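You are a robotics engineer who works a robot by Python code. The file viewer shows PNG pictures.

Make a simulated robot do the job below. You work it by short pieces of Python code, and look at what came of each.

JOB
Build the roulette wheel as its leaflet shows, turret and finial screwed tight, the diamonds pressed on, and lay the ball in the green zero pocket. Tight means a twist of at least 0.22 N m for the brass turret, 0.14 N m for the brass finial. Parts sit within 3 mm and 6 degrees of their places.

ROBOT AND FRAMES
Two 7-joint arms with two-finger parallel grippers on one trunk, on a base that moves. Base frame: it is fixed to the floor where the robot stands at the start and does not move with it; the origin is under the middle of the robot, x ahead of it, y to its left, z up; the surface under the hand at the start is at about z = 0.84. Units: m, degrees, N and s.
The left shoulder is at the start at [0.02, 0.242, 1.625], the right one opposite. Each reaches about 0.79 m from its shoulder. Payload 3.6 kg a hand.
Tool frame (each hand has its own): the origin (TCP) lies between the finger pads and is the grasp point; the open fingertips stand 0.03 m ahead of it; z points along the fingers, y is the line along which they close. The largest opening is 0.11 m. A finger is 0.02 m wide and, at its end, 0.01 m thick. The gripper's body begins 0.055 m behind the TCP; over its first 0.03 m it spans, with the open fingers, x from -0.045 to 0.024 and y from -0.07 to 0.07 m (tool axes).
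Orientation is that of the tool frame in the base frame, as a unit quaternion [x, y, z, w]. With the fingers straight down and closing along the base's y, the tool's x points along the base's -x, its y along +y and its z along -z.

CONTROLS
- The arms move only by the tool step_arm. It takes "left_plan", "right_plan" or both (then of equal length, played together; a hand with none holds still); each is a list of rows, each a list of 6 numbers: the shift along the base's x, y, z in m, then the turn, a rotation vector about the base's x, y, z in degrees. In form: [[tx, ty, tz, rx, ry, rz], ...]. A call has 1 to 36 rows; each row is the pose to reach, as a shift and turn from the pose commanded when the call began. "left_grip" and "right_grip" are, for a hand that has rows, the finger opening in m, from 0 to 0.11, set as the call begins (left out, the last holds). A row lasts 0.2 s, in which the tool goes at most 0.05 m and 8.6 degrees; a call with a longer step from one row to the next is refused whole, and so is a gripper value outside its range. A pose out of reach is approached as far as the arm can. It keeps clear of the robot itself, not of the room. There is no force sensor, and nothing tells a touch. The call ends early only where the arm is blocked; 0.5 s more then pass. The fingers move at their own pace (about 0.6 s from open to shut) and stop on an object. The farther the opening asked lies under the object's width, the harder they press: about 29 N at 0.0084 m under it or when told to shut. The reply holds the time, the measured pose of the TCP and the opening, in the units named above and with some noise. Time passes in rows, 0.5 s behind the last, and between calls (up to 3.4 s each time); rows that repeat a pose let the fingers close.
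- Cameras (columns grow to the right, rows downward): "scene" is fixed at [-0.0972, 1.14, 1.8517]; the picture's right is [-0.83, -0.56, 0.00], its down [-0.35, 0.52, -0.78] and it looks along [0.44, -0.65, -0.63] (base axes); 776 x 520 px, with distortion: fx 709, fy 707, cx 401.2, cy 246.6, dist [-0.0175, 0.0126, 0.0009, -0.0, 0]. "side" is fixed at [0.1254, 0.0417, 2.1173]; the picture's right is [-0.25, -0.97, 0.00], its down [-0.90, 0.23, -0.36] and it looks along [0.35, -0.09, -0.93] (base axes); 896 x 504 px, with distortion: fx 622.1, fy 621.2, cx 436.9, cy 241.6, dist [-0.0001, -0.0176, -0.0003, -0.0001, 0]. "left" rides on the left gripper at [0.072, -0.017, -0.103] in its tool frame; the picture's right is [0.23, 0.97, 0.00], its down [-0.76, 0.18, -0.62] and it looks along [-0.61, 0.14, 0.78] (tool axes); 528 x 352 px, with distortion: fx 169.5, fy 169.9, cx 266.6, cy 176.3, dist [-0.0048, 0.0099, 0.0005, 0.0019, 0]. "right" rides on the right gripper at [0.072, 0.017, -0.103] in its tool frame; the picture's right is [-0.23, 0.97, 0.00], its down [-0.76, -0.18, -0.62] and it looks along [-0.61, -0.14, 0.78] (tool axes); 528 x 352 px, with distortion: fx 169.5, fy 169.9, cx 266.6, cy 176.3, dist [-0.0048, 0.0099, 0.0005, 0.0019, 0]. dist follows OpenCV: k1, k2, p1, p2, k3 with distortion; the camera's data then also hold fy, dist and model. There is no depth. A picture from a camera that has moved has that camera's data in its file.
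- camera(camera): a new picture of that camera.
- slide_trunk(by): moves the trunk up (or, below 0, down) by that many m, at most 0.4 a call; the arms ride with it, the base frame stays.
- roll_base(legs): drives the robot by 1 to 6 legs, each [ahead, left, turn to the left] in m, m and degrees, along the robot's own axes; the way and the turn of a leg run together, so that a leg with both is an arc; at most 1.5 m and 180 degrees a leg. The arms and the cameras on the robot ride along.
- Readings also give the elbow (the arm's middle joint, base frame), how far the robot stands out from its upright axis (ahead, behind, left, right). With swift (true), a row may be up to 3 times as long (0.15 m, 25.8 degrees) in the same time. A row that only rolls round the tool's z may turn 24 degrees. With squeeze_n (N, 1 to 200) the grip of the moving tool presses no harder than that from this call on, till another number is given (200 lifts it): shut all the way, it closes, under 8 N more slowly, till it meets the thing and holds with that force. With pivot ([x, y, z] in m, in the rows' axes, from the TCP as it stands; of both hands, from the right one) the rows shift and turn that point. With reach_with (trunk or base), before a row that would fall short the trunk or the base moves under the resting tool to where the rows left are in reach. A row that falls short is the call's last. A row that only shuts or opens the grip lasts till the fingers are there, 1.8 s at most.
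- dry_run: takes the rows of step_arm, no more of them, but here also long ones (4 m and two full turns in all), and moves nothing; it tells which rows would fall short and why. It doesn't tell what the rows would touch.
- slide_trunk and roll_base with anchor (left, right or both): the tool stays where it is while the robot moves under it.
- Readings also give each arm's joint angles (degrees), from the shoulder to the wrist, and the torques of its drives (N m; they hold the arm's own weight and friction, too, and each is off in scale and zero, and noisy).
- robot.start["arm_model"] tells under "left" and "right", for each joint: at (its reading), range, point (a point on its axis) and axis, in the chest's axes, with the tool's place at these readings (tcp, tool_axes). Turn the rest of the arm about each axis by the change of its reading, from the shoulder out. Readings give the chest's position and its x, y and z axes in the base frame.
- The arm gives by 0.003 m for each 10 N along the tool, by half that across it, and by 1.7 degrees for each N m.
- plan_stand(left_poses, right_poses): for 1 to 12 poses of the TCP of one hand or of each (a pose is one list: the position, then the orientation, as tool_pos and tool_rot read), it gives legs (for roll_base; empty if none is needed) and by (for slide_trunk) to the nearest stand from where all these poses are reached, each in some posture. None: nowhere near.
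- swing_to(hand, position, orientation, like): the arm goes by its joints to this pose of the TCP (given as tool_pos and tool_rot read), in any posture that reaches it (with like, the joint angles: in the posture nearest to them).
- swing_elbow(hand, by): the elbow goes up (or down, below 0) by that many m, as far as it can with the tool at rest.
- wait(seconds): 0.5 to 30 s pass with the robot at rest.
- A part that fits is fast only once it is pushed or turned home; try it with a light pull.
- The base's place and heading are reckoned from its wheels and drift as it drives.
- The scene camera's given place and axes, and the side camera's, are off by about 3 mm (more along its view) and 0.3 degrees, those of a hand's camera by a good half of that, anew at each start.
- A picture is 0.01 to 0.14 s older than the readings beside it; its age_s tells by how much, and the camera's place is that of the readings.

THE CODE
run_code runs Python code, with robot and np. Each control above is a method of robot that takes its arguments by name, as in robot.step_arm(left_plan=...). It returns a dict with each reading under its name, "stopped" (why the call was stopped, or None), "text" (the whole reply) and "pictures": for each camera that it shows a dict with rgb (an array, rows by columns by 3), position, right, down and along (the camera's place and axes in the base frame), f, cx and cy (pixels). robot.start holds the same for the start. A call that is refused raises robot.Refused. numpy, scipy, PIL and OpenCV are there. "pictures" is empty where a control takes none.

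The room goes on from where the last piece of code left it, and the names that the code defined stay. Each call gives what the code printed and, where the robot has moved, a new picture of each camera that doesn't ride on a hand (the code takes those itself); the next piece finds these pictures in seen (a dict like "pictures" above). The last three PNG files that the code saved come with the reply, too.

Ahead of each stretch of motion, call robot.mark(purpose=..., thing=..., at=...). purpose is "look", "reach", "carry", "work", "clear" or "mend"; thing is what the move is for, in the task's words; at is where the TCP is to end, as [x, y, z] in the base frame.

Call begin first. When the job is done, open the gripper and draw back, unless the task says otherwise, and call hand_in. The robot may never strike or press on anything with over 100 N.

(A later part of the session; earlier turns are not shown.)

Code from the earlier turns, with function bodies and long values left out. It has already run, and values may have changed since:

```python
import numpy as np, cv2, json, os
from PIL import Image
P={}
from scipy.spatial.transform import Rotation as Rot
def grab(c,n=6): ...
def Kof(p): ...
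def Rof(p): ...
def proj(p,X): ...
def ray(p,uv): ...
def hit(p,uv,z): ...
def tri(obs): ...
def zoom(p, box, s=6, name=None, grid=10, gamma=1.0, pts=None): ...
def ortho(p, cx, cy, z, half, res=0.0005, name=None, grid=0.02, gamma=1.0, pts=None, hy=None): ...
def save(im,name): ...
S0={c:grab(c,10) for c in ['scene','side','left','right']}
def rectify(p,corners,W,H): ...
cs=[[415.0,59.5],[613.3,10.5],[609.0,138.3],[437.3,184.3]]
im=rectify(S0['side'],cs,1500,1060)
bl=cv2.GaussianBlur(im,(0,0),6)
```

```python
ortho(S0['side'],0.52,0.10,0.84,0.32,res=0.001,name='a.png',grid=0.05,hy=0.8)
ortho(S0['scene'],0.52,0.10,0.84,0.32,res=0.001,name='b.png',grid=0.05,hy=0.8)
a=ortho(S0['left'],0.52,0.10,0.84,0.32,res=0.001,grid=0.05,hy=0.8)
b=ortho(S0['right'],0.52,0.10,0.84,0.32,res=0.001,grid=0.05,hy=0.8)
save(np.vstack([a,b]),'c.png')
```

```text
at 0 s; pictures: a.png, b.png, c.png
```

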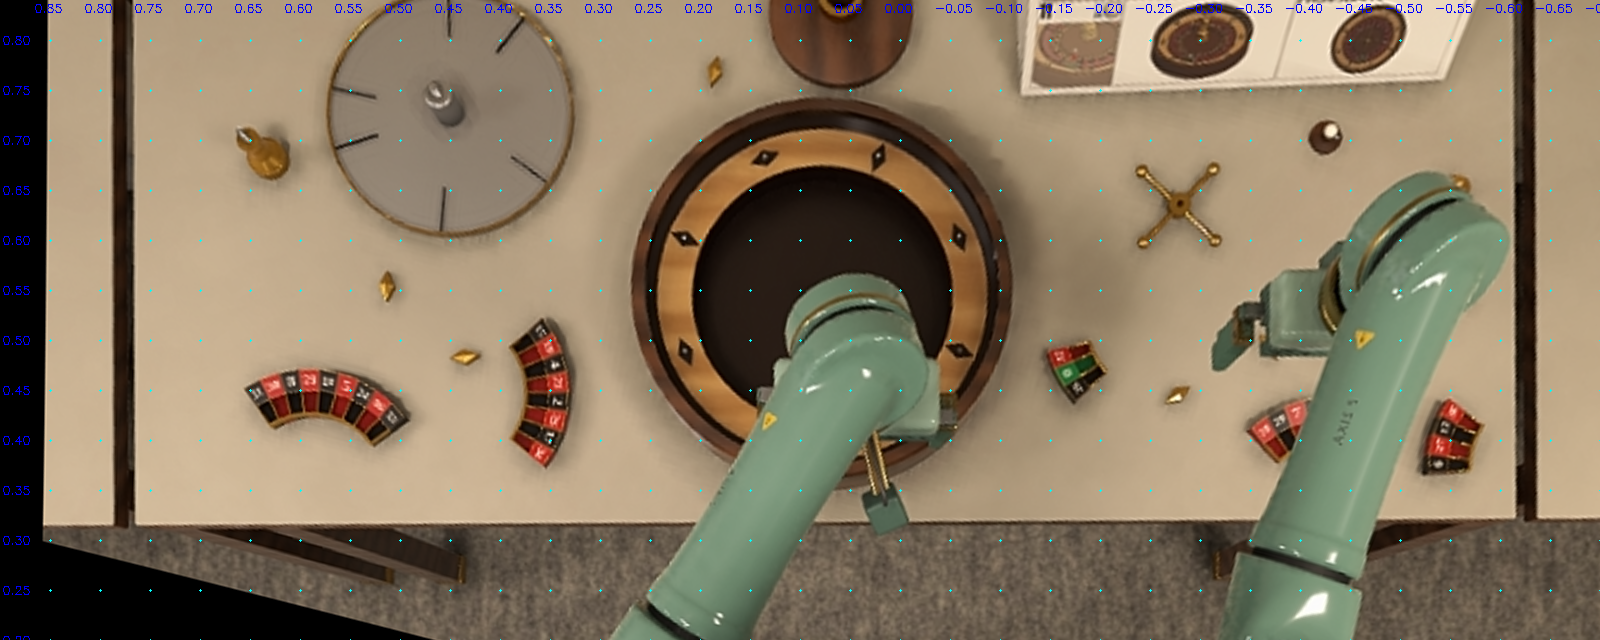

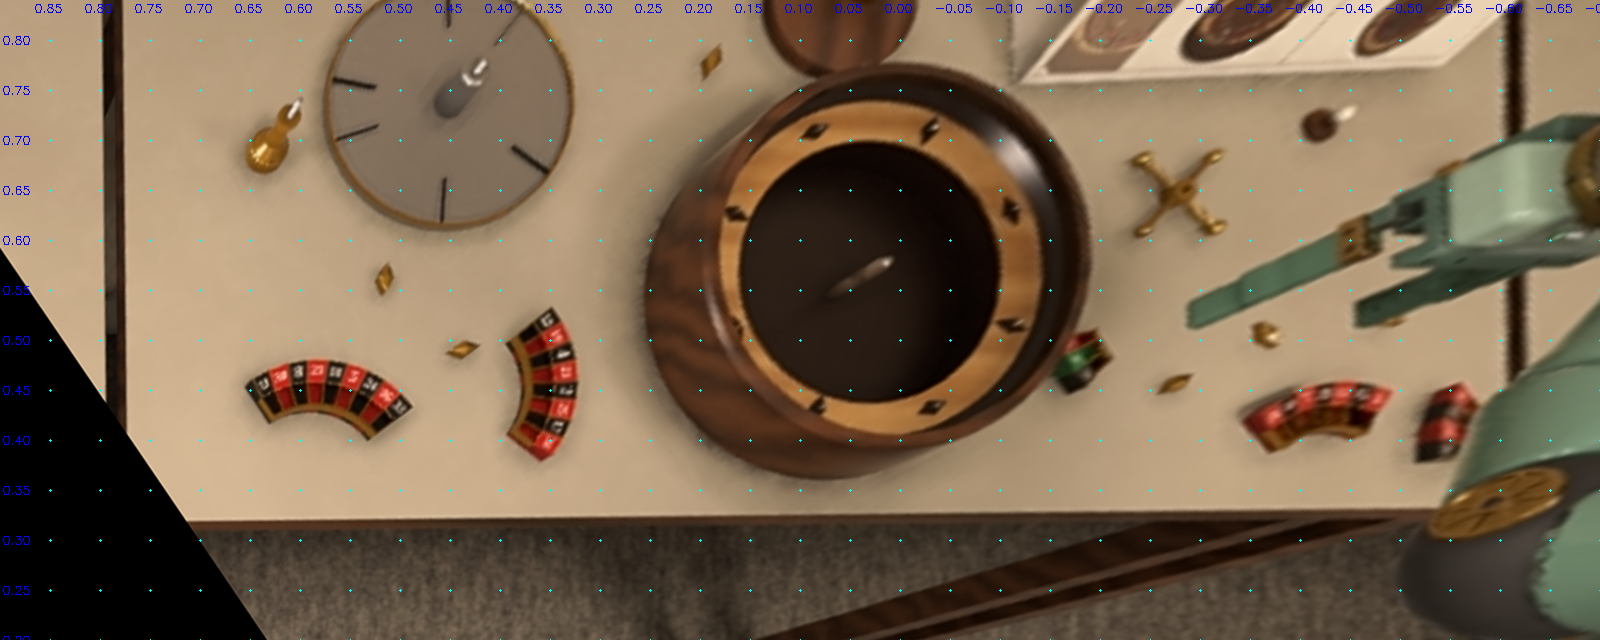

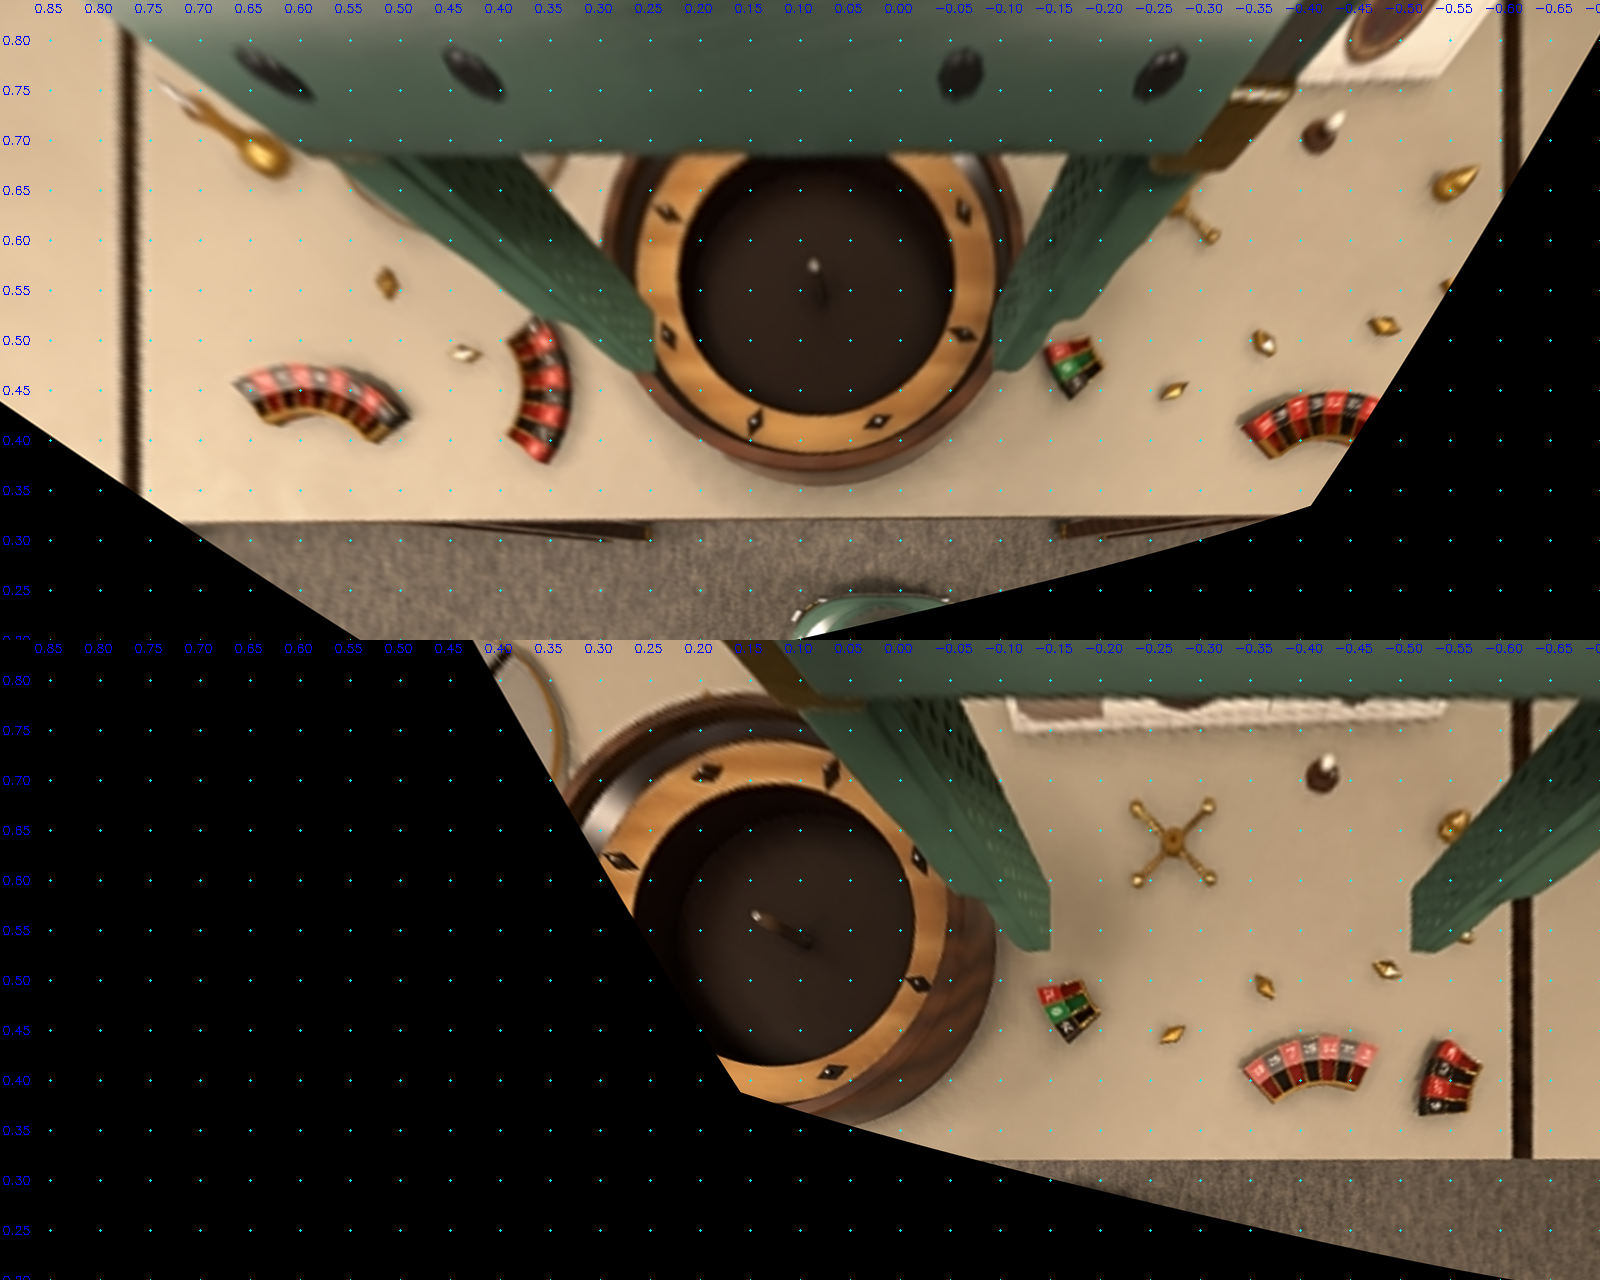

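```python
Q0=[0,1,0,0]
def quat(yaw=0,tilt=0,taz=0):
    # fingers down; yaw about base z; then lean the fingers by tilt deg toward azimuth taz
    R=Rot.from_euler('z',yaw,degrees=True)*Rot.from_quat(Q0)
    ax=np.array([np.sin(np.radians(taz)),-np.cos(np.radians(taz)),0])
    return (Rot.from_rotvec(ax*np.radians(tilt))*R)
pts={'washer':(362,121,.852),'d1':(392,124.5,.845),'d2':(303,206,.845),'cone':(351,164,.875),'E':(172,171,.85),'rotor':(186,250,.85),'turret':(105,289,.85),'d3':(166.5,332,.845),'d4':(208,355.5,.845),'B':(250,363,.85),'D':(143,390,.85),'A':(494,290,.85),'d5':(543,289,.845),'cross':(517.7,210,.85),'ball':(570.5,167,.86),'C':(670,277,.85),'finial':(631,176,.85)}
W={}
for k,(u,v,z) in pts.items():
    W[k]=hit(S0['side'],[u,v],z); print(k,W[k].round(3))
W['bowl']=np.array([0.535,0.077,0.9])
for k,X in W.items():
    pose=list(X+[0,0,0.03])+Q0
    for h in ['left','right']:
        r=robot.plan_stand(**{h+'_poses':[pose]})
        print(k,h,r['text'][:300].replace('\n',' | '))
```

```text
washer [0.945 0.011 0.852]
d1 [ 0.923 -0.056  0.845]
d2 [0.766 0.186 0.845]
cone [0.826 0.059 0.875]
E [0.926 0.46  0.85 ]
rotor [0.724 0.45  0.85 ]
turret [0.678 0.627 0.85 ]
d3 [0.553 0.511 0.845]
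d4 [0.482 0.434 0.845]
B [0.444 0.351 0.85 ]
D [0.444 0.567 0.85 ]
A [ 0.467 -0.173  0.85 ]
d5 [ 0.445 -0.275  0.845]
cross [ 0.633 -0.277  0.85 ]
ball [ 0.701 -0.423  0.86 ]
C [ 0.4   -0.546  0.85 ]
finial [ 0.649 -0.553  0.85 ]
washer left legs: [[0.225, 0.075, 0.0], [0.0, 0.0, -90.0]] | by: -0.4
washer right legs: [[0.225, -0.075, 0.0], [0.0, 0.0, 90.0]] | by: -0.4
d1 left legs: [[0.225, 0.0, 0.0], [0.0, 0.0, -90.0]] | by: -0.4
d1 right legs: [[0.225, -0.075, 0.0], [0.0, 0.0, 90.0]] | by: -0.4
d2 left legs: [[0.15, -0.075, 0.0], [0.0, 0.0, -15.0]] | by: -0.5
d2 right legs: [[0.225, 0.225, 0.0], [0.0, 0.0, 15.0]] | by: -0.4
cone left legs: [[0.15, -0.075, 0.0], [0.0, 0.0, -30.0]] | by: -0.5
cone right legs: [[0.225, 0.075, 0.0], [0.0, 0.0, 30.0]] | by: -0.4
E left legs: [[0.225, 0.45, 0.0], [0.0, 0.0, -90.0]] | by: -0.4
E right legs: [[0.225, 0.375, 0.0], [0.0, 0.0, 90.0]] | by: -0.4
rotor left legs: [[0.225, 0.075, 0.0]] | by: -0.4
rotor right legs: [[0.225, 0.45, 0.0], [0.0, 0.0, 15.0]] | by: -0.4
turret left legs: [[0.225, 0.15, 0.0]] | by: -0.4
turret right legs: [[0.225, 0.45, 0.0], [0.0, 0.0, 30.0]] | by: -0.4
d3 left legs: [[0.075, 0.0, 0.0]] | by: -0.5
d3 right legs: [[0.15, 0.375, 0.0], [0.0, 0.0, 15.0]] | by: -0.4
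d4 left legs: [] | by: -0.5
d4 right legs: [[0.15, 0.3, 0.0]] | by: -0.5
B left legs: [] | by: -0.4
B right legs: [[0.075, 0.225, 0.0]] | by: -0.5
D left legs: [] | by: -0.5
D right legs: [[0.15, 0.375, 0.0]] | by: -0.5
A left legs: [[0.075, -0.075, 0.0]] | by: -0.5
A right legs: [] | by: -0.4
d5 left legs: [[0.15, -0.15, 0.0]] | by: -0.4
d5 right legs: [] | by: -0.3
cross left legs: [[0.225, -0.225, 0.0]] | by: -0.4
cross right legs: [[0.075, 0.0, 0.0]] | by: -0.5
ball left legs: [[0.225, -0.3, 0.0], [0.0, 0.0, -30.0]] | by: -0.4
ball right legs: [[0.15, -0.075, 0.0]] | by: -0.5
C left legs: [[0.075, -0.375, 0.0]] | by: -0.5
C right legs: [] | by: -0.4
finial left legs: [[0.075, -0.375, 0.0], [0.0, 0.0, -30.0]] | by: -0.6
finial right legs: [[0.15, -0.075, 0.0]] | by: -0.5
bowl left legs: [] | by: -0.5
bowl right legs: [[0.075, 0.075, 0.0]] | by: -0.4
at 0 s; pictures: scene, side
```

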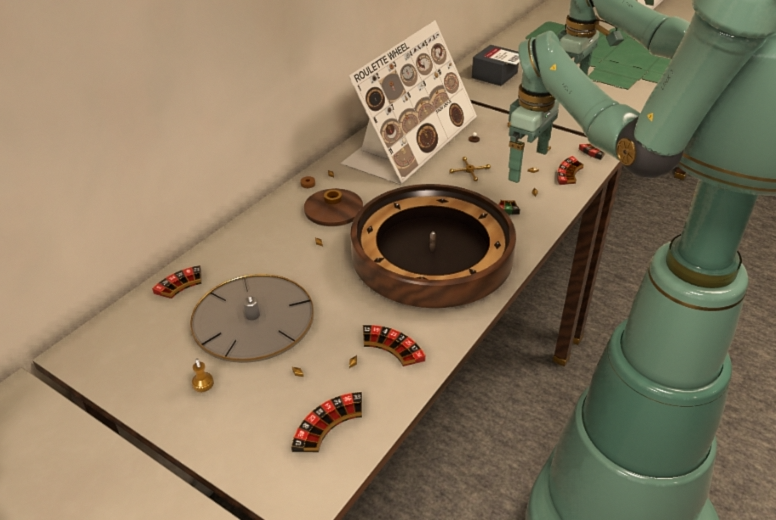

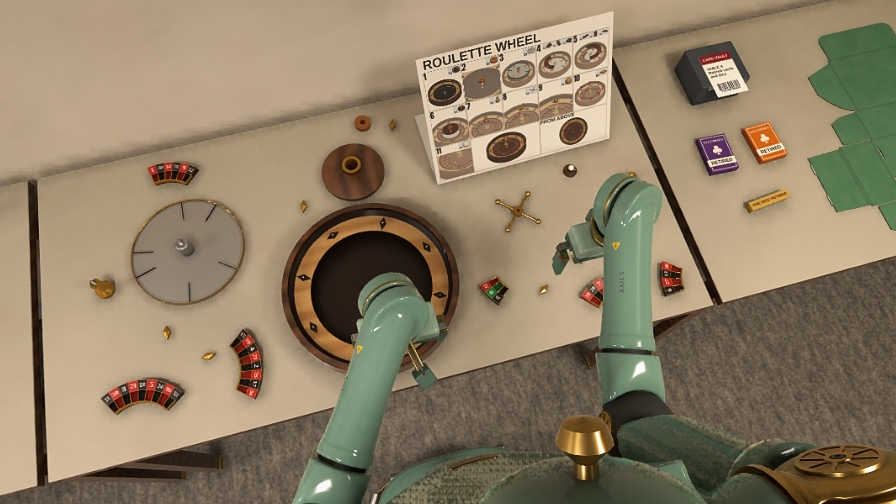

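```python
AM=robot.start['arm_model']
def rotm(a,t):
    a=np.asarray(a,float); a=a/np.linalg.norm(a); K=np.array([[0,-a[2],a[1]],[a[2],0,-a[0]],[-a[1],a[0],0]])
    return np.eye(3)+np.sin(t)*K+(1-np.cos(t))*K@K
def fk(h,q,full=False):
    m=AM[h]; R=np.eye(3); t=np.zeros(3); pts=[];axs=[]
    for i in range(7):
        p=np.array(m['point'][i]); a=np.array(m['axis'][i])
        pts.append(R@p+t); axs.append(R@a)
        Ri=rotm(a,np.radians(q[i]-m['at'][i]))
        t=R@(p-Ri@p)+t; R=R@Ri
    X=R@np.array(m['tcp'])+t; Rt=R@np.array(m['tool_axes']).T
    return (X,Rt,np.array(pts),np.array(axs)) if full else (X,Rt)
for h in ['left','right']:
    X,Rt,pts_,axs=fk(h,[0,0,0,0,0,0,0],True); print(h,X.round(3),Rt.round(2),pts_.round(3),axs.round(2),sep='\n')
r=robot.dry_run(left_plan=[[0.2,0,-0.25,0,0,0]]); print(r['text'])
r=robot.dry_run(left_plan=[[0.6,0,-0.28,0,-40,0]]); print(r['text'])
print({k:v for k,v in r.items() if k not in('text','pictures')})
```

```text
left
[ 0.02   0.242 -0.79 ]
[[-1.  0.  0.]
 [-0.  1. -0.]
 [-0. -0. -1.]]
[[ 0.02   0.174  0.   ]
 [ 0.02   0.242  0.   ]
 [ 0.02   0.242 -0.093]
 [ 0.049  0.242 -0.312]
 [ 0.02   0.242 -0.404]
 [ 0.02   0.242 -0.6  ]
 [ 0.02   0.242 -0.655]]
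[[ 0.   -1.    0.  ]
 [ 1.   -0.    0.  ]
 [-0.    0.    1.  ]
 [-0.   -1.    0.  ]
 [-0.    0.    1.  ]
 [-0.   -0.87  0.5 ]
 [-0.    0.    1.  ]]
right
[ 0.02  -0.242 -0.79 ]
[[-1.  0.  0.]
 [ 0.  1. -0.]
 [-0. -0. -1.]]
[[ 0.02  -0.174  0.   ]
 [ 0.019 -0.242  0.   ]
 [ 0.02  -0.242 -0.093]
 [ 0.049 -0.242 -0.312]
 [ 0.02  -0.242 -0.404]
 [ 0.02  -0.242 -0.6  ]
 [ 0.02  -0.242 -0.655]]
[[ 0.   -1.    0.  ]
 [-1.    0.   -0.  ]
 [ 0.   -0.   -1.  ]
 [-0.   -1.    0.  ]
 [ 0.   -0.   -1.  ]
 [ 0.   -0.87 -0.5 ]
 [ 0.   -0.   -1.  ]]
left hand would fall short: row 1 (row 1: the arm is stretched; short by 0.178 m and 0.0 degrees; the last pose is in reach with the trunk moved by -0.4 m; with reach_with the robot looks for a place from which the rows are in reach)
left hand would fall short: row 1 (row 1: the arm is stretched; short by 0.492 m and 30.0 degrees; no clear posture reaches the last pose from here; it does with the base 0.45 m ahead and 0.0 to the left and the trunk moved by -0.3; with reach_with the robot looks for a place from which the rows are in reach)
{'stopped': None, 'left hand would fall short': 'row 1 (row 1: the arm is stretched; short by 0.492 m and 30.0 degrees; no clear posture reaches the last pose from here; it does with the base 0.45 m ahead and 0.0 to the left and the trunk moved by -0.3; with reach_with the robot looks for a place from which the rows are in reach)'}
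at 0 s; pictures: scene, side
```

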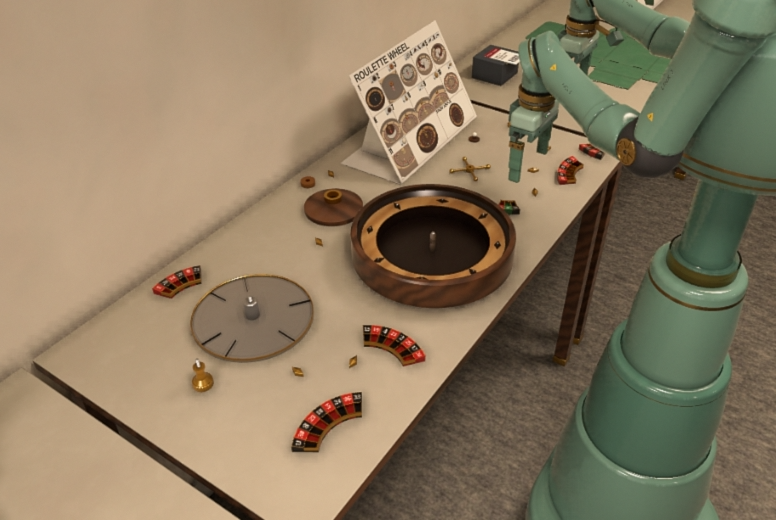

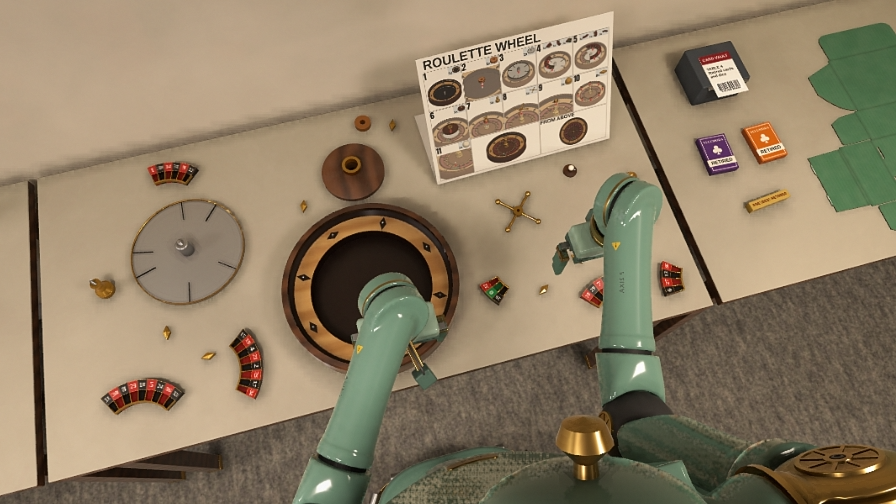

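```python
p=S0['scene']
im=zoom(p,(480,0,776,520),2.2,grid=20)
th=np.linspace(0,2*np.pi,90)
for z in np.arange(0.2,1.7,0.1):
    q=proj(p,[0,0,z]); 
    cv2.putText(im,'%.1f'%z,(int((q[0]-480)*2.2),int(q[1]*2.2)),0,0.45,(255,0,0),1)
    cv2.circle(im,(int((q[0]-480)*2.2),int(q[1]*2.2)),2,(255,0,0),-1)
    for r_,col in [(0.05,(255,255,0)),(0.1,(255,255,255)),(0.15,(255,0,255))]:
        d=np.array([0.9965,0.085,0])*r_
        q=proj(p,d+[0,0,z]); cv2.circle(im,(int((q[0]-480)*2.2),int(q[1]*2.2)),2,col,-1)
save(im,'a.png')
zoom(S0['left'],(180,70,350,215),8,'b.png',grid=10,gamma=0.6)
zoom(S0['right'],(345,0,528,200),6,'c.png',grid=10,gamma=0.6)
```

```text
at 0 s; pictures: a.png, b.png, c.png
```

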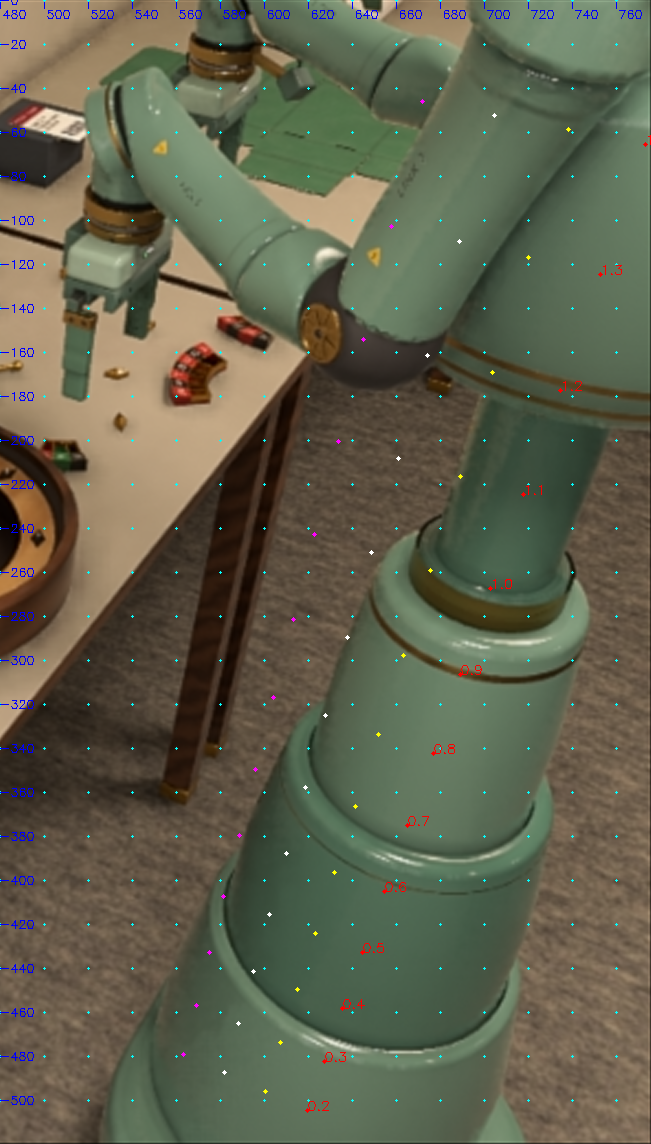

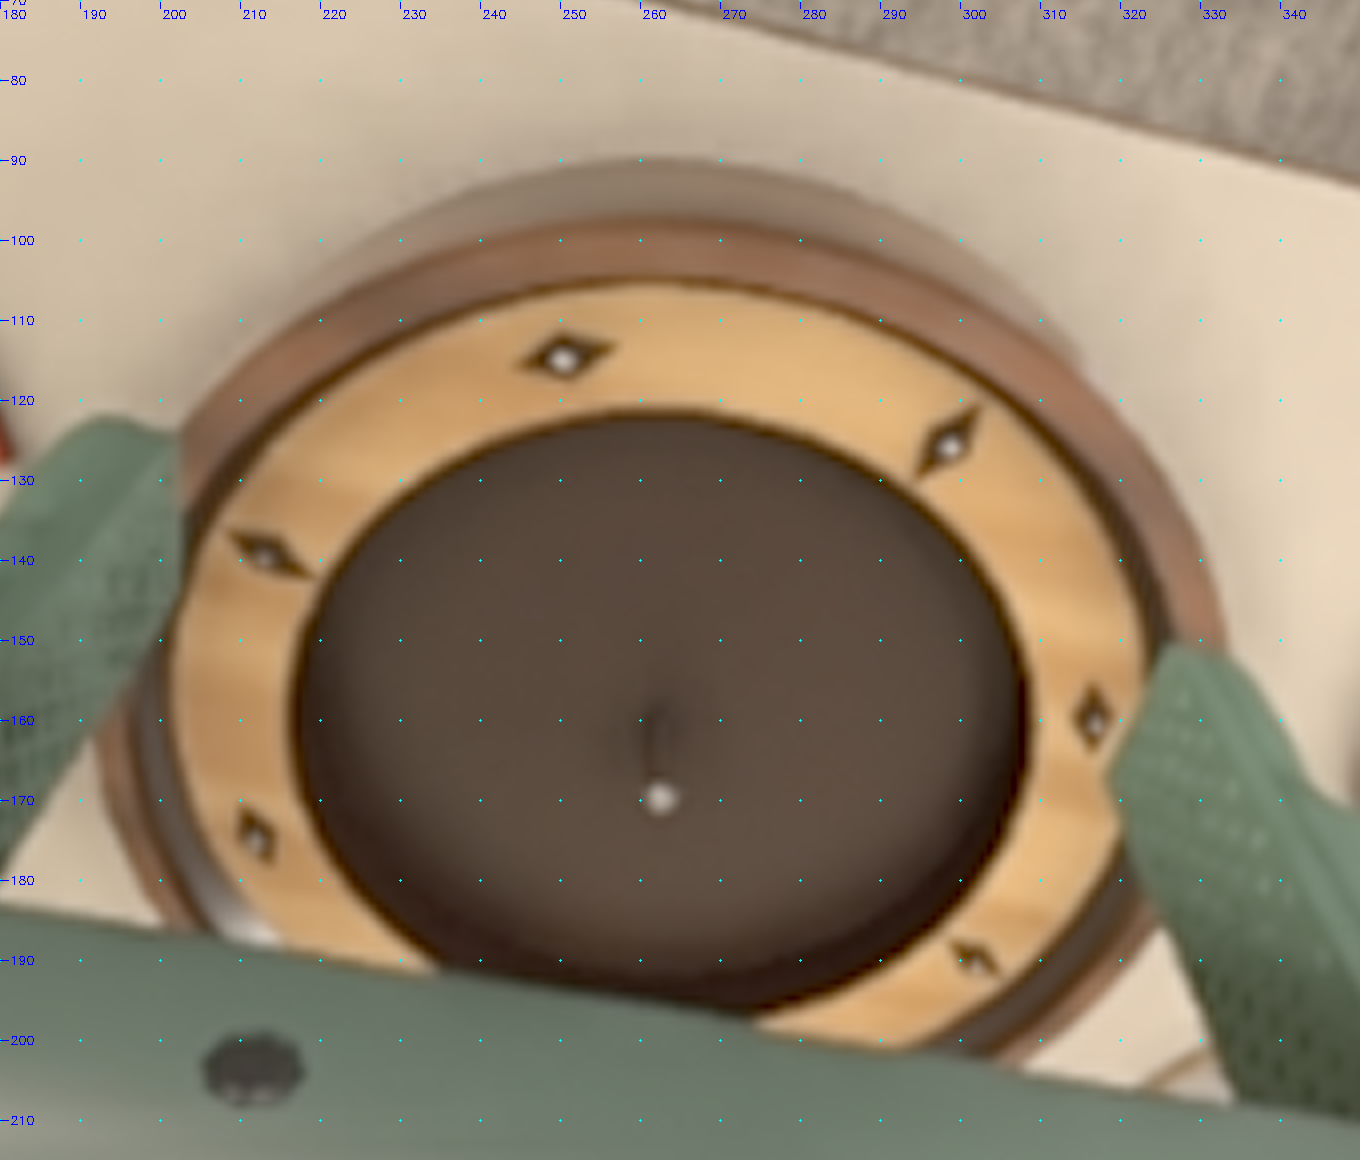

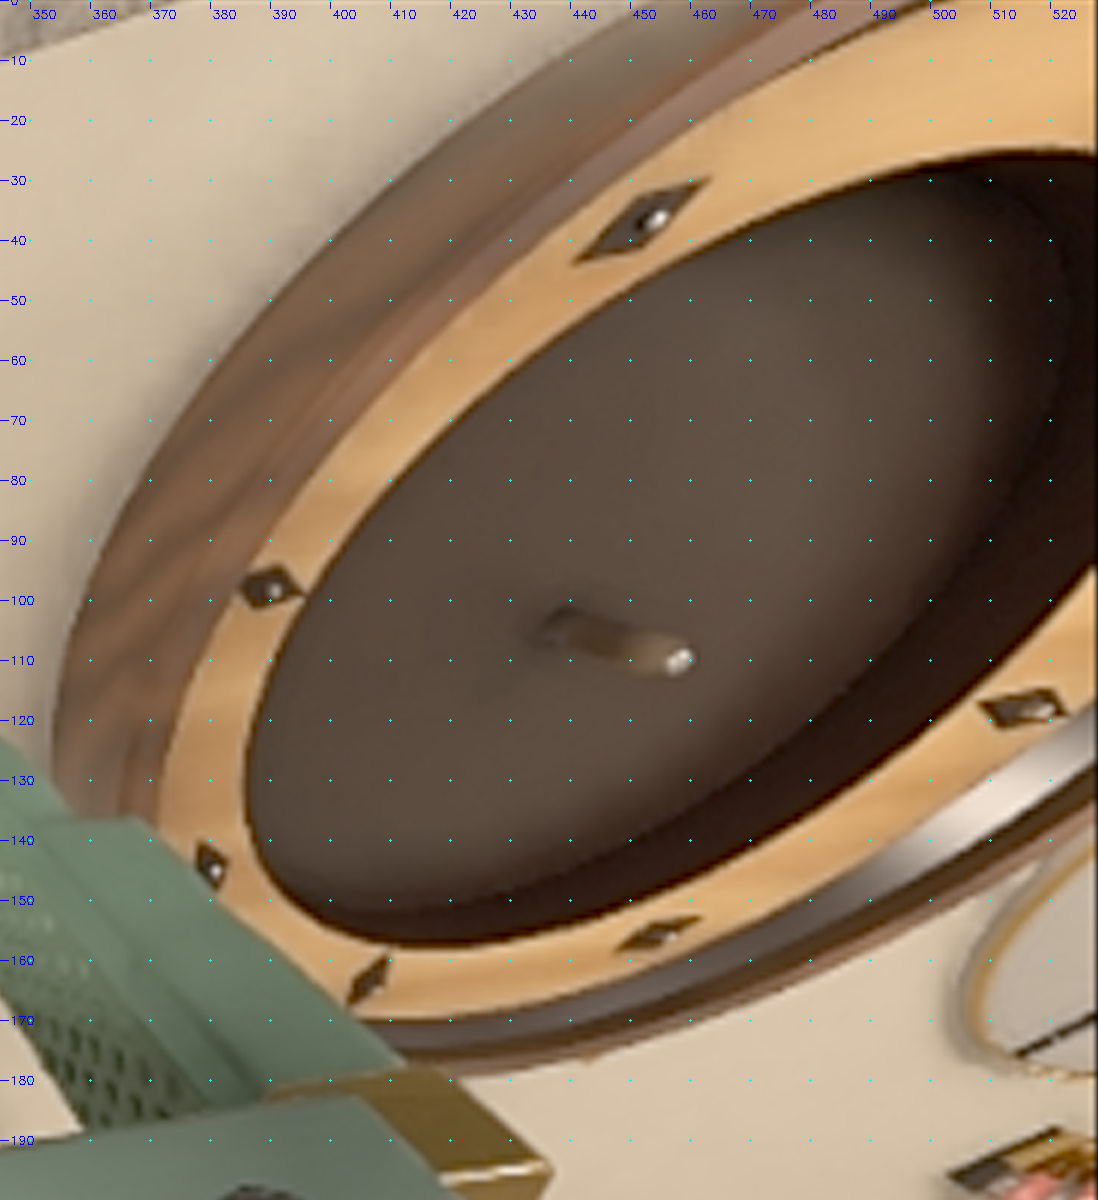

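```python
def samp(p,uv,img=None):
    src=(p['rgbf'] if img is None else img).astype(np.float32)
    uv=np.asarray(uv,np.float32); sh=uv.shape[:-1]
    u=uv.reshape(-1,2)
    from scipy.ndimage import map_coordinates
    if src.ndim==2: return map_coordinates(src,[u[:,1],u[:,0]],order=3,mode='nearest').reshape(sh)
    return np.stack([map_coordinates(src[...,c],[u[:,1],u[:,0]],order=3,mode='nearest') for c in range(3)],-1).reshape(sh+(3,))
def feat(p,kind):
    f=p['rgbf']
    if kind=='gold': return (f[...,0]-f[...,2])/(f[...,0]+f[...,2]+20)
    if kind=='dark': return -f.mean(-1)/255
    if kind=='bright': return f.mean(-1)/255
    if kind=='blue': return f[...,2]/255
    if kind=='noblue': return -f[...,2]/255
def cent(p,uv,r,kind,it=3,frac=0.45):
    F=feat(p,kind); uv=np.array(uv,float)
    for _ in range(it):
        g=np.arange(-r,r+.01,0.25); du,dv=np.meshgrid(g,g); m=du**2+dv**2<=r*r
        v=samp(p,np.stack([uv[0]+du,uv[1]+dv],-1),F)
        ring=m&(du**2+dv**2>(r-1)**2); bg=np.median(v[ring]); pk=np.percentile(v[m],97)
        w=((v-bg)>(pk-bg)*frac)&m
        from scipy.ndimage import binary_fill_holes
        w=binary_fill_holes(w)
        uv=uv+[du[w].mean(),dv[w].mean()]
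    return uv
def montage(items,name,r=12,s=7,cols=8,gamma=0.8):
    tiles=[]
    for lab,p,uv,*ex in items:
        uv=np.asarray(uv,float)
        t=zoom(p,(uv[0]-r,uv[1]-r,uv[0]+r+1e-6,uv[1]+r+1e-6),s,grid=0,gamma=gamma,pts=ex[0] if ex else [uv])
        cv2.putText(t,lab,(2,12),0,0.42,(0,0,255),1); cv2.putText(t,'%.1f %.1f'%tuple(uv),(2,t.shape[0]-4),0,0.4,(0,0,255),1); tiles.append(t)
    while len(tiles)%cols: tiles.append(np.zeros_like(tiles[0]))
    save(np.vstack([np.hstack(tiles[i:i+cols]) for i in range(0,len(tiles),cols)]),name)
OBS=[] # (pic, name, uv, sigma)
man={
 'side':{'d1':(392,124.5),'d2':(303,206),'d3':(166.5,332),'d4':(208,355.5),'d5':(543.3,289),'ball':(570.5,167),'cb1':(497.3,201.3),'cb2':(527.3,193.3),'cb3':(537.7,221),'cb4':(507.2,229.5),
   's0':(382.5,222.5),'s1':(332.3,234.7),'s2':(303.3,277),'s3':(313,326.7),'s6':(439.3,294.3),'s7':(426,246.3)},
 'scene':{'d1':(330.5,173),'d2':(318.5,241),'d3':(297,371),'d4':(352.7,361),'d5':(534.4,191.5),'d6':(532.6,169.4),'ball':(474.3,134),'cb1':(451,170.4),'cb2':(464.2,158),'cb3':(487.8,165.8),'cb4':(475.3,178.3),
   's0':(396.7,205.7),'s1':(369.3,229),'s2':(378.5,259.5),'s5':(497,244.5),'s6':(482.5,215.2),'s7':(441.8,200.2)},
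 'right':{'d5':(279,101.5),'d6':(247.7,129),'d7':(207.7,144.3),'ball':(249.3,192.7),'cb1':(303.3,172.7),'cb2':(281,177.3),'cb3':(276,159),'cb4':(300.5,153.5),
   's5':(452,36.7),'s6':(390,98),'s7':(380,144),'s0':(406.3,163),'s1':(454.3,155.7),'s2':(515.3,118)},
 'left':{'d3':(389.5,188.7),'d4':(382,168),'d5':(121.5,98),'d6':(85,109.3),'d7':(25,103.3),'ball':(89.5,176),'cb4':(123,152),
   's5':(250.7,114.3),'s6':(213.5,139.3),'s7':(212,174.5),'s4':(298.5,125.3),'s3':(316.5,159.7),'s2':(301.7,189.7)}}
items=[]
for c,d in man.items():
    for k,uv in d.items():
        p=S0[c]
        if k[0]=='d': q=cent(p,uv,9 if not(c=='left' and k=='d7') else 14,'noblue',frac=0.4)
        elif k[0]=='s': q=cent(p,uv,{'side':8,'scene':6.5,'left':7.5,'right':7}[c],'dark',frac=0.5) if not(c=='right' and k in('s5','s6','s7','s2','s1','s0')) else np.array(uv)
        else: q=np.array(uv)
        if np.linalg.norm(q-uv)>1.2: print('far',c,k,q); q=np.array(uv)
        OBS.append((p,k,q,0.35)); items.append((c+' '+k,p,q))
montage(items,'a.png',r=10,s=7,cols=10)
```

```text
far side s0 [382.92359692 219.98232658]
far side s1 [331.03392226 232.73995618]
far scene s0 [395.14408766 201.38196148]
far scene s2 [377.81757286 262.26529017]
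far scene s6 [484.52289063 212.92419124]
far scene s7 [442.6607602  198.76420368]
far left d4 [380.18510782 167.52902653]
far left d6 [ 86.55755609 109.97863243]
far left s7 [206.33238561 176.34997119]
far left s2 [305.95085968 195.56896983]
at 0 s; pictures: a.png
```

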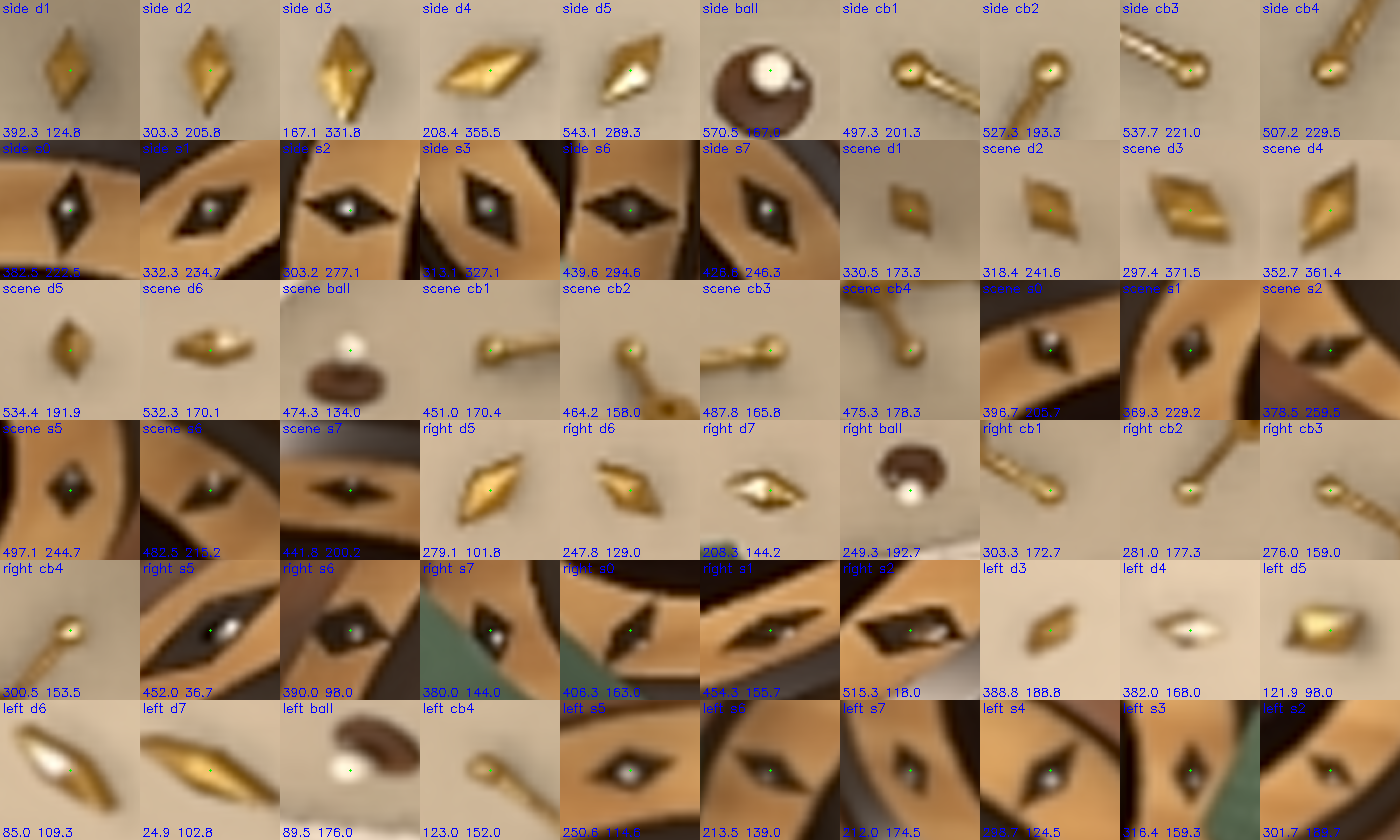

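```python
from scipy.optimize import least_squares
class Fit:
    def __init__(s): s.v={}; s.pri={}
    def add(s,k,val,sig=None,mu=None):
        s.v[k]=np.atleast_1d(np.array(val,float))
        if sig is not None: s.pri[k]=((s.v[k].copy() if mu is None else np.array(mu,float)),np.broadcast_to(np.array(sig,float),s.v[k].shape))
    def solve(s,res,free=None,loss='soft_l1',show=False,nfev=30):
        ks=list(free or s.v); n=np.cumsum([0]+[len(s.v[k]) for k in ks])
        def un(x):
            d=dict(s.v); d.update({k:x[n[i]:n[i+1]] for i,k in enumerate(ks)}); return d
        def f(x):
            d=un(x); r=[np.ravel(a) for a in res(d)]
            r=np.concatenate(r)
            if loss!='linear': r=np.sign(r)*np.sqrt(2*4*(np.sqrt(1+r*r/4)-1))
            return np.concatenate([r]+[(d[k]-s.pri[k][0])/s.pri[k][1] for k in ks if k in s.pri])
        x0=np.concatenate([s.v[k] for k in ks])
        o=least_squares(f,x0,x_scale='jac',max_nfev=nfev)
        s.v=un(o.x); C=np.linalg.pinv(o.jac.T@o.jac); sd=np.sqrt(np.diag(C))
        s.sd={k:sd[n[i]:n[i+1]] for i,k in enumerate(ks)}; s.rms=np.sqrt(np.mean(o.fun**2))
        if show:
            for k in ks: print(k,s.v[k].round(4),'+-',s.sd[k].round(4))
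            print('rms',s.rms,len(o.fun))
        return s.v
def corr(p,e,b=None):
    # e: camera error in its own axes (dx,dy,dz, rx,ry,rz rad); b: stand error (dx,dy,dz,dyaw) about (0.5,0.08)
    R=Rof(p); q={k:p[k] for k in p}
    pos=p['position']+e[:3]@R; R2=Rot.from_rotvec(e[3:]).as_matrix().T@R
    if b is not None:
        Rz=rotm([0,0,1],b[3]); c=np.array([0.535,0.08,0]); pos=Rz@(pos-c)+c+b[:3]; R2=R2@Rz.T
    q['position']=pos; q['right'],q['down'],q['along']=R2; return q
def circ(c,r,z,th): return np.stack([c[0]+r*np.cos(th),c[1]+r*np.sin(th),np.full(np.shape(th),z)],-1)
def edges(p,X,Xout,sign,kind='bright',rng=2.5,thr=0.04,F=None):
    # X model points, Xout points a little outside; returns uv found, normals, ok
    uv=proj(p,X); T=np.gradient(uv,axis=0); N=np.c_[T[:,1],-T[:,0]]; N/=np.linalg.norm(N,axis=1)[:,None]+1e-12
    N*=np.sign(((proj(p,Xout)-uv)*N).sum(1))[:,None]
    s=np.arange(-rng-.5,rng+.51,0.125); F=feat(p,kind) if F is None else F
    v=samp(p,uv[:,None]+s[None,:,None]*N[:,None],F); g=(v[:,8:]-v[:,:-8]); g=g*sign if sign else np.abs(g); ss=s[4:-4]
    i=g.argmax(1); ok=(g.max(1)>thr)&(i>0)&(i<len(ss)-1)
    H,Wd=F.shape; ok&=(uv[:,0]>3)&(uv[:,0]<Wd-4)&(uv[:,1]>3)&(uv[:,1]<H-4)
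    return uv+ss[i][:,None]*N,N,ok
def greenmask(p,grow=3):
    f=p['rgbf']; m=(f[...,1]>f[...,0]*1.05+1)
    return cv2.dilate(m.astype(np.uint8),np.ones((2*grow+1,2*grow+1),np.uint8))>0
def notgreen(p,uv,grow=3):
    m=greenmask(p,grow); u=np.clip(np.round(uv).astype(int),0,[m.shape[1]-1,m.shape[0]-1]); return ~m[u[:,1],u[:,0]]
B=Fit()
for c in ['scene','side']: B.add(c,np.zeros(6),[.003,.003,.005]+[np.radians(.3)]*3)
for c in ['left','right']: B.add(c,np.zeros(6),[.0015,.0015,.0025]+[np.radians(.17)]*3)
names=sorted({k for _,k,_,_ in OBS if k[0]!='s'})
for k in names:
    ob=[(p,uv) for p,kk,uv,_ in OBS if kk==k]; B.add(k,tri(ob)[0])
B.add('bc',[0.535,0.077]); B.add('seat',[0.14,0.895,np.radians(-23)])
def seatpos(d,i):
    r,z,a=d['seat']; return circ(d['bc'],r,z,a+i*np.pi/4)
def res0(d):
    cams={c:corr(S0[c],d[c]) for c in S0}
    return [(proj(cams[p['name']],seatpos(d,int(k[1])) if k[0]=='s' else d[k])-uv)/sg for p,k,uv,sg in OBS]
d=B.solve(res0,show=True)
for (p,k,uv,sg),r in zip(OBS,res0(d)):
    if np.abs(r).max()*sg>0.6: print(p['name'],k,(r*sg).round(2))
```

```text
scene [ 0.0005 -0.0011  0.0017 -0.0015  0.0042  0.0041] +- [0.0025 0.0026 0.0041 0.0017 0.0017 0.0023]
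side [-0.001  -0.0002  0.002   0.0001 -0.0018  0.0004] +- [0.0025 0.0026 0.0028 0.0021 0.002  0.0018]
left [ 0.0016  0.0007 -0.0029  0.0006  0.0001  0.0011] +- [0.0012 0.0012 0.0018 0.0023 0.0019 0.0018]
right [-0.0013 -0.0003  0.0036 -0.0019  0.0021 -0.0015] +- [0.0013 0.0013 0.0018 0.0022 0.0019 0.0017]
ball [ 0.7044 -0.421   0.8544] +- [0.0027 0.0022 0.0031]
cb1 [ 0.6687 -0.2369  0.844 ] +- [0.0024 0.0016 0.0029]
cb2 [ 0.6699 -0.3077  0.8455] +- [0.0025 0.0018 0.003 ]
cb3 [ 0.5995 -0.3099  0.8445] +- [0.0023 0.0018 0.003 ]
cb4 [ 0.5963 -0.2391  0.8451] +- [0.0022 0.0016 0.0029]
d1 [ 0.9245 -0.0535  0.8417] +- [0.0031 0.0019 0.003 ]
d2 [0.7689 0.1881 0.8421] +- [0.0025 0.0018 0.0027]
d3 [0.5553 0.514  0.842 ] +- [0.002  0.0022 0.0024]
d4 [0.4843 0.4367 0.8425] +- [0.0019 0.002  0.0023]
d5 [ 0.4473 -0.2729  0.8396] +- [0.0018 0.0016 0.0028]
d6 [ 0.4962 -0.3649  0.8387] +- [0.0021 0.0021 0.0032]
d7 [ 0.5125 -0.4846  0.8401] +- [0.0024 0.0031 0.0039]
bc [0.5309 0.0796] +- [0.0017 0.0014]
seat [ 0.1421  0.8896 -0.3881] +- [0.0005 0.0022 0.0021]
rms 1.6087072660829238 144
right s0 [-0.09  0.69]
left cb4 [25.91  3.86]
at 0 s; pictures: none, as the robot has not moved
```

```python
OBS=[(p,('cb3' if (p['name']=='left' and k=='cb4') else k),uv,s) for p,k,uv,s in OBS]
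d=B.solve(res0)
B.add('c_in',[0.1245,0.885]); B.add('c_out',[0.160,0.895]); B.add('c_bot',[0.181,0.84]); B.add('c_top',[0.181,0.912]);B.add('c_tin',[0.168,0.912])
th=np.linspace(0,2*np.pi,120,endpoint=False)
def show_circles(d,c,box,s,name,ks):
    p=corr(S0[c],d[c]); return zoom(p,box,s,name,grid=0,gamma=0.7,pts=np.vstack([proj(p,circ(d['bc'],*d[k],th)) for k in ks]))
d=B.v; ks=['c_in','c_out','c_bot','c_top','c_tin']
show_circles(d,'scene',(340,175,530,315),7,'a.png',ks)
show_circles(d,'right',(345,0,528,200),6,'b.png',ks)
show_circles(d,'side',(270,190,470,380),6,'c.png',ks)
print(B.rms,d['bc'],d['seat'])
```

```text
0.5545942455312047 [0.53109338 0.07963764] [ 0.14218696  0.88928844 -0.38775996]
at 0 s; pictures: a.png, b.png, c.png
```

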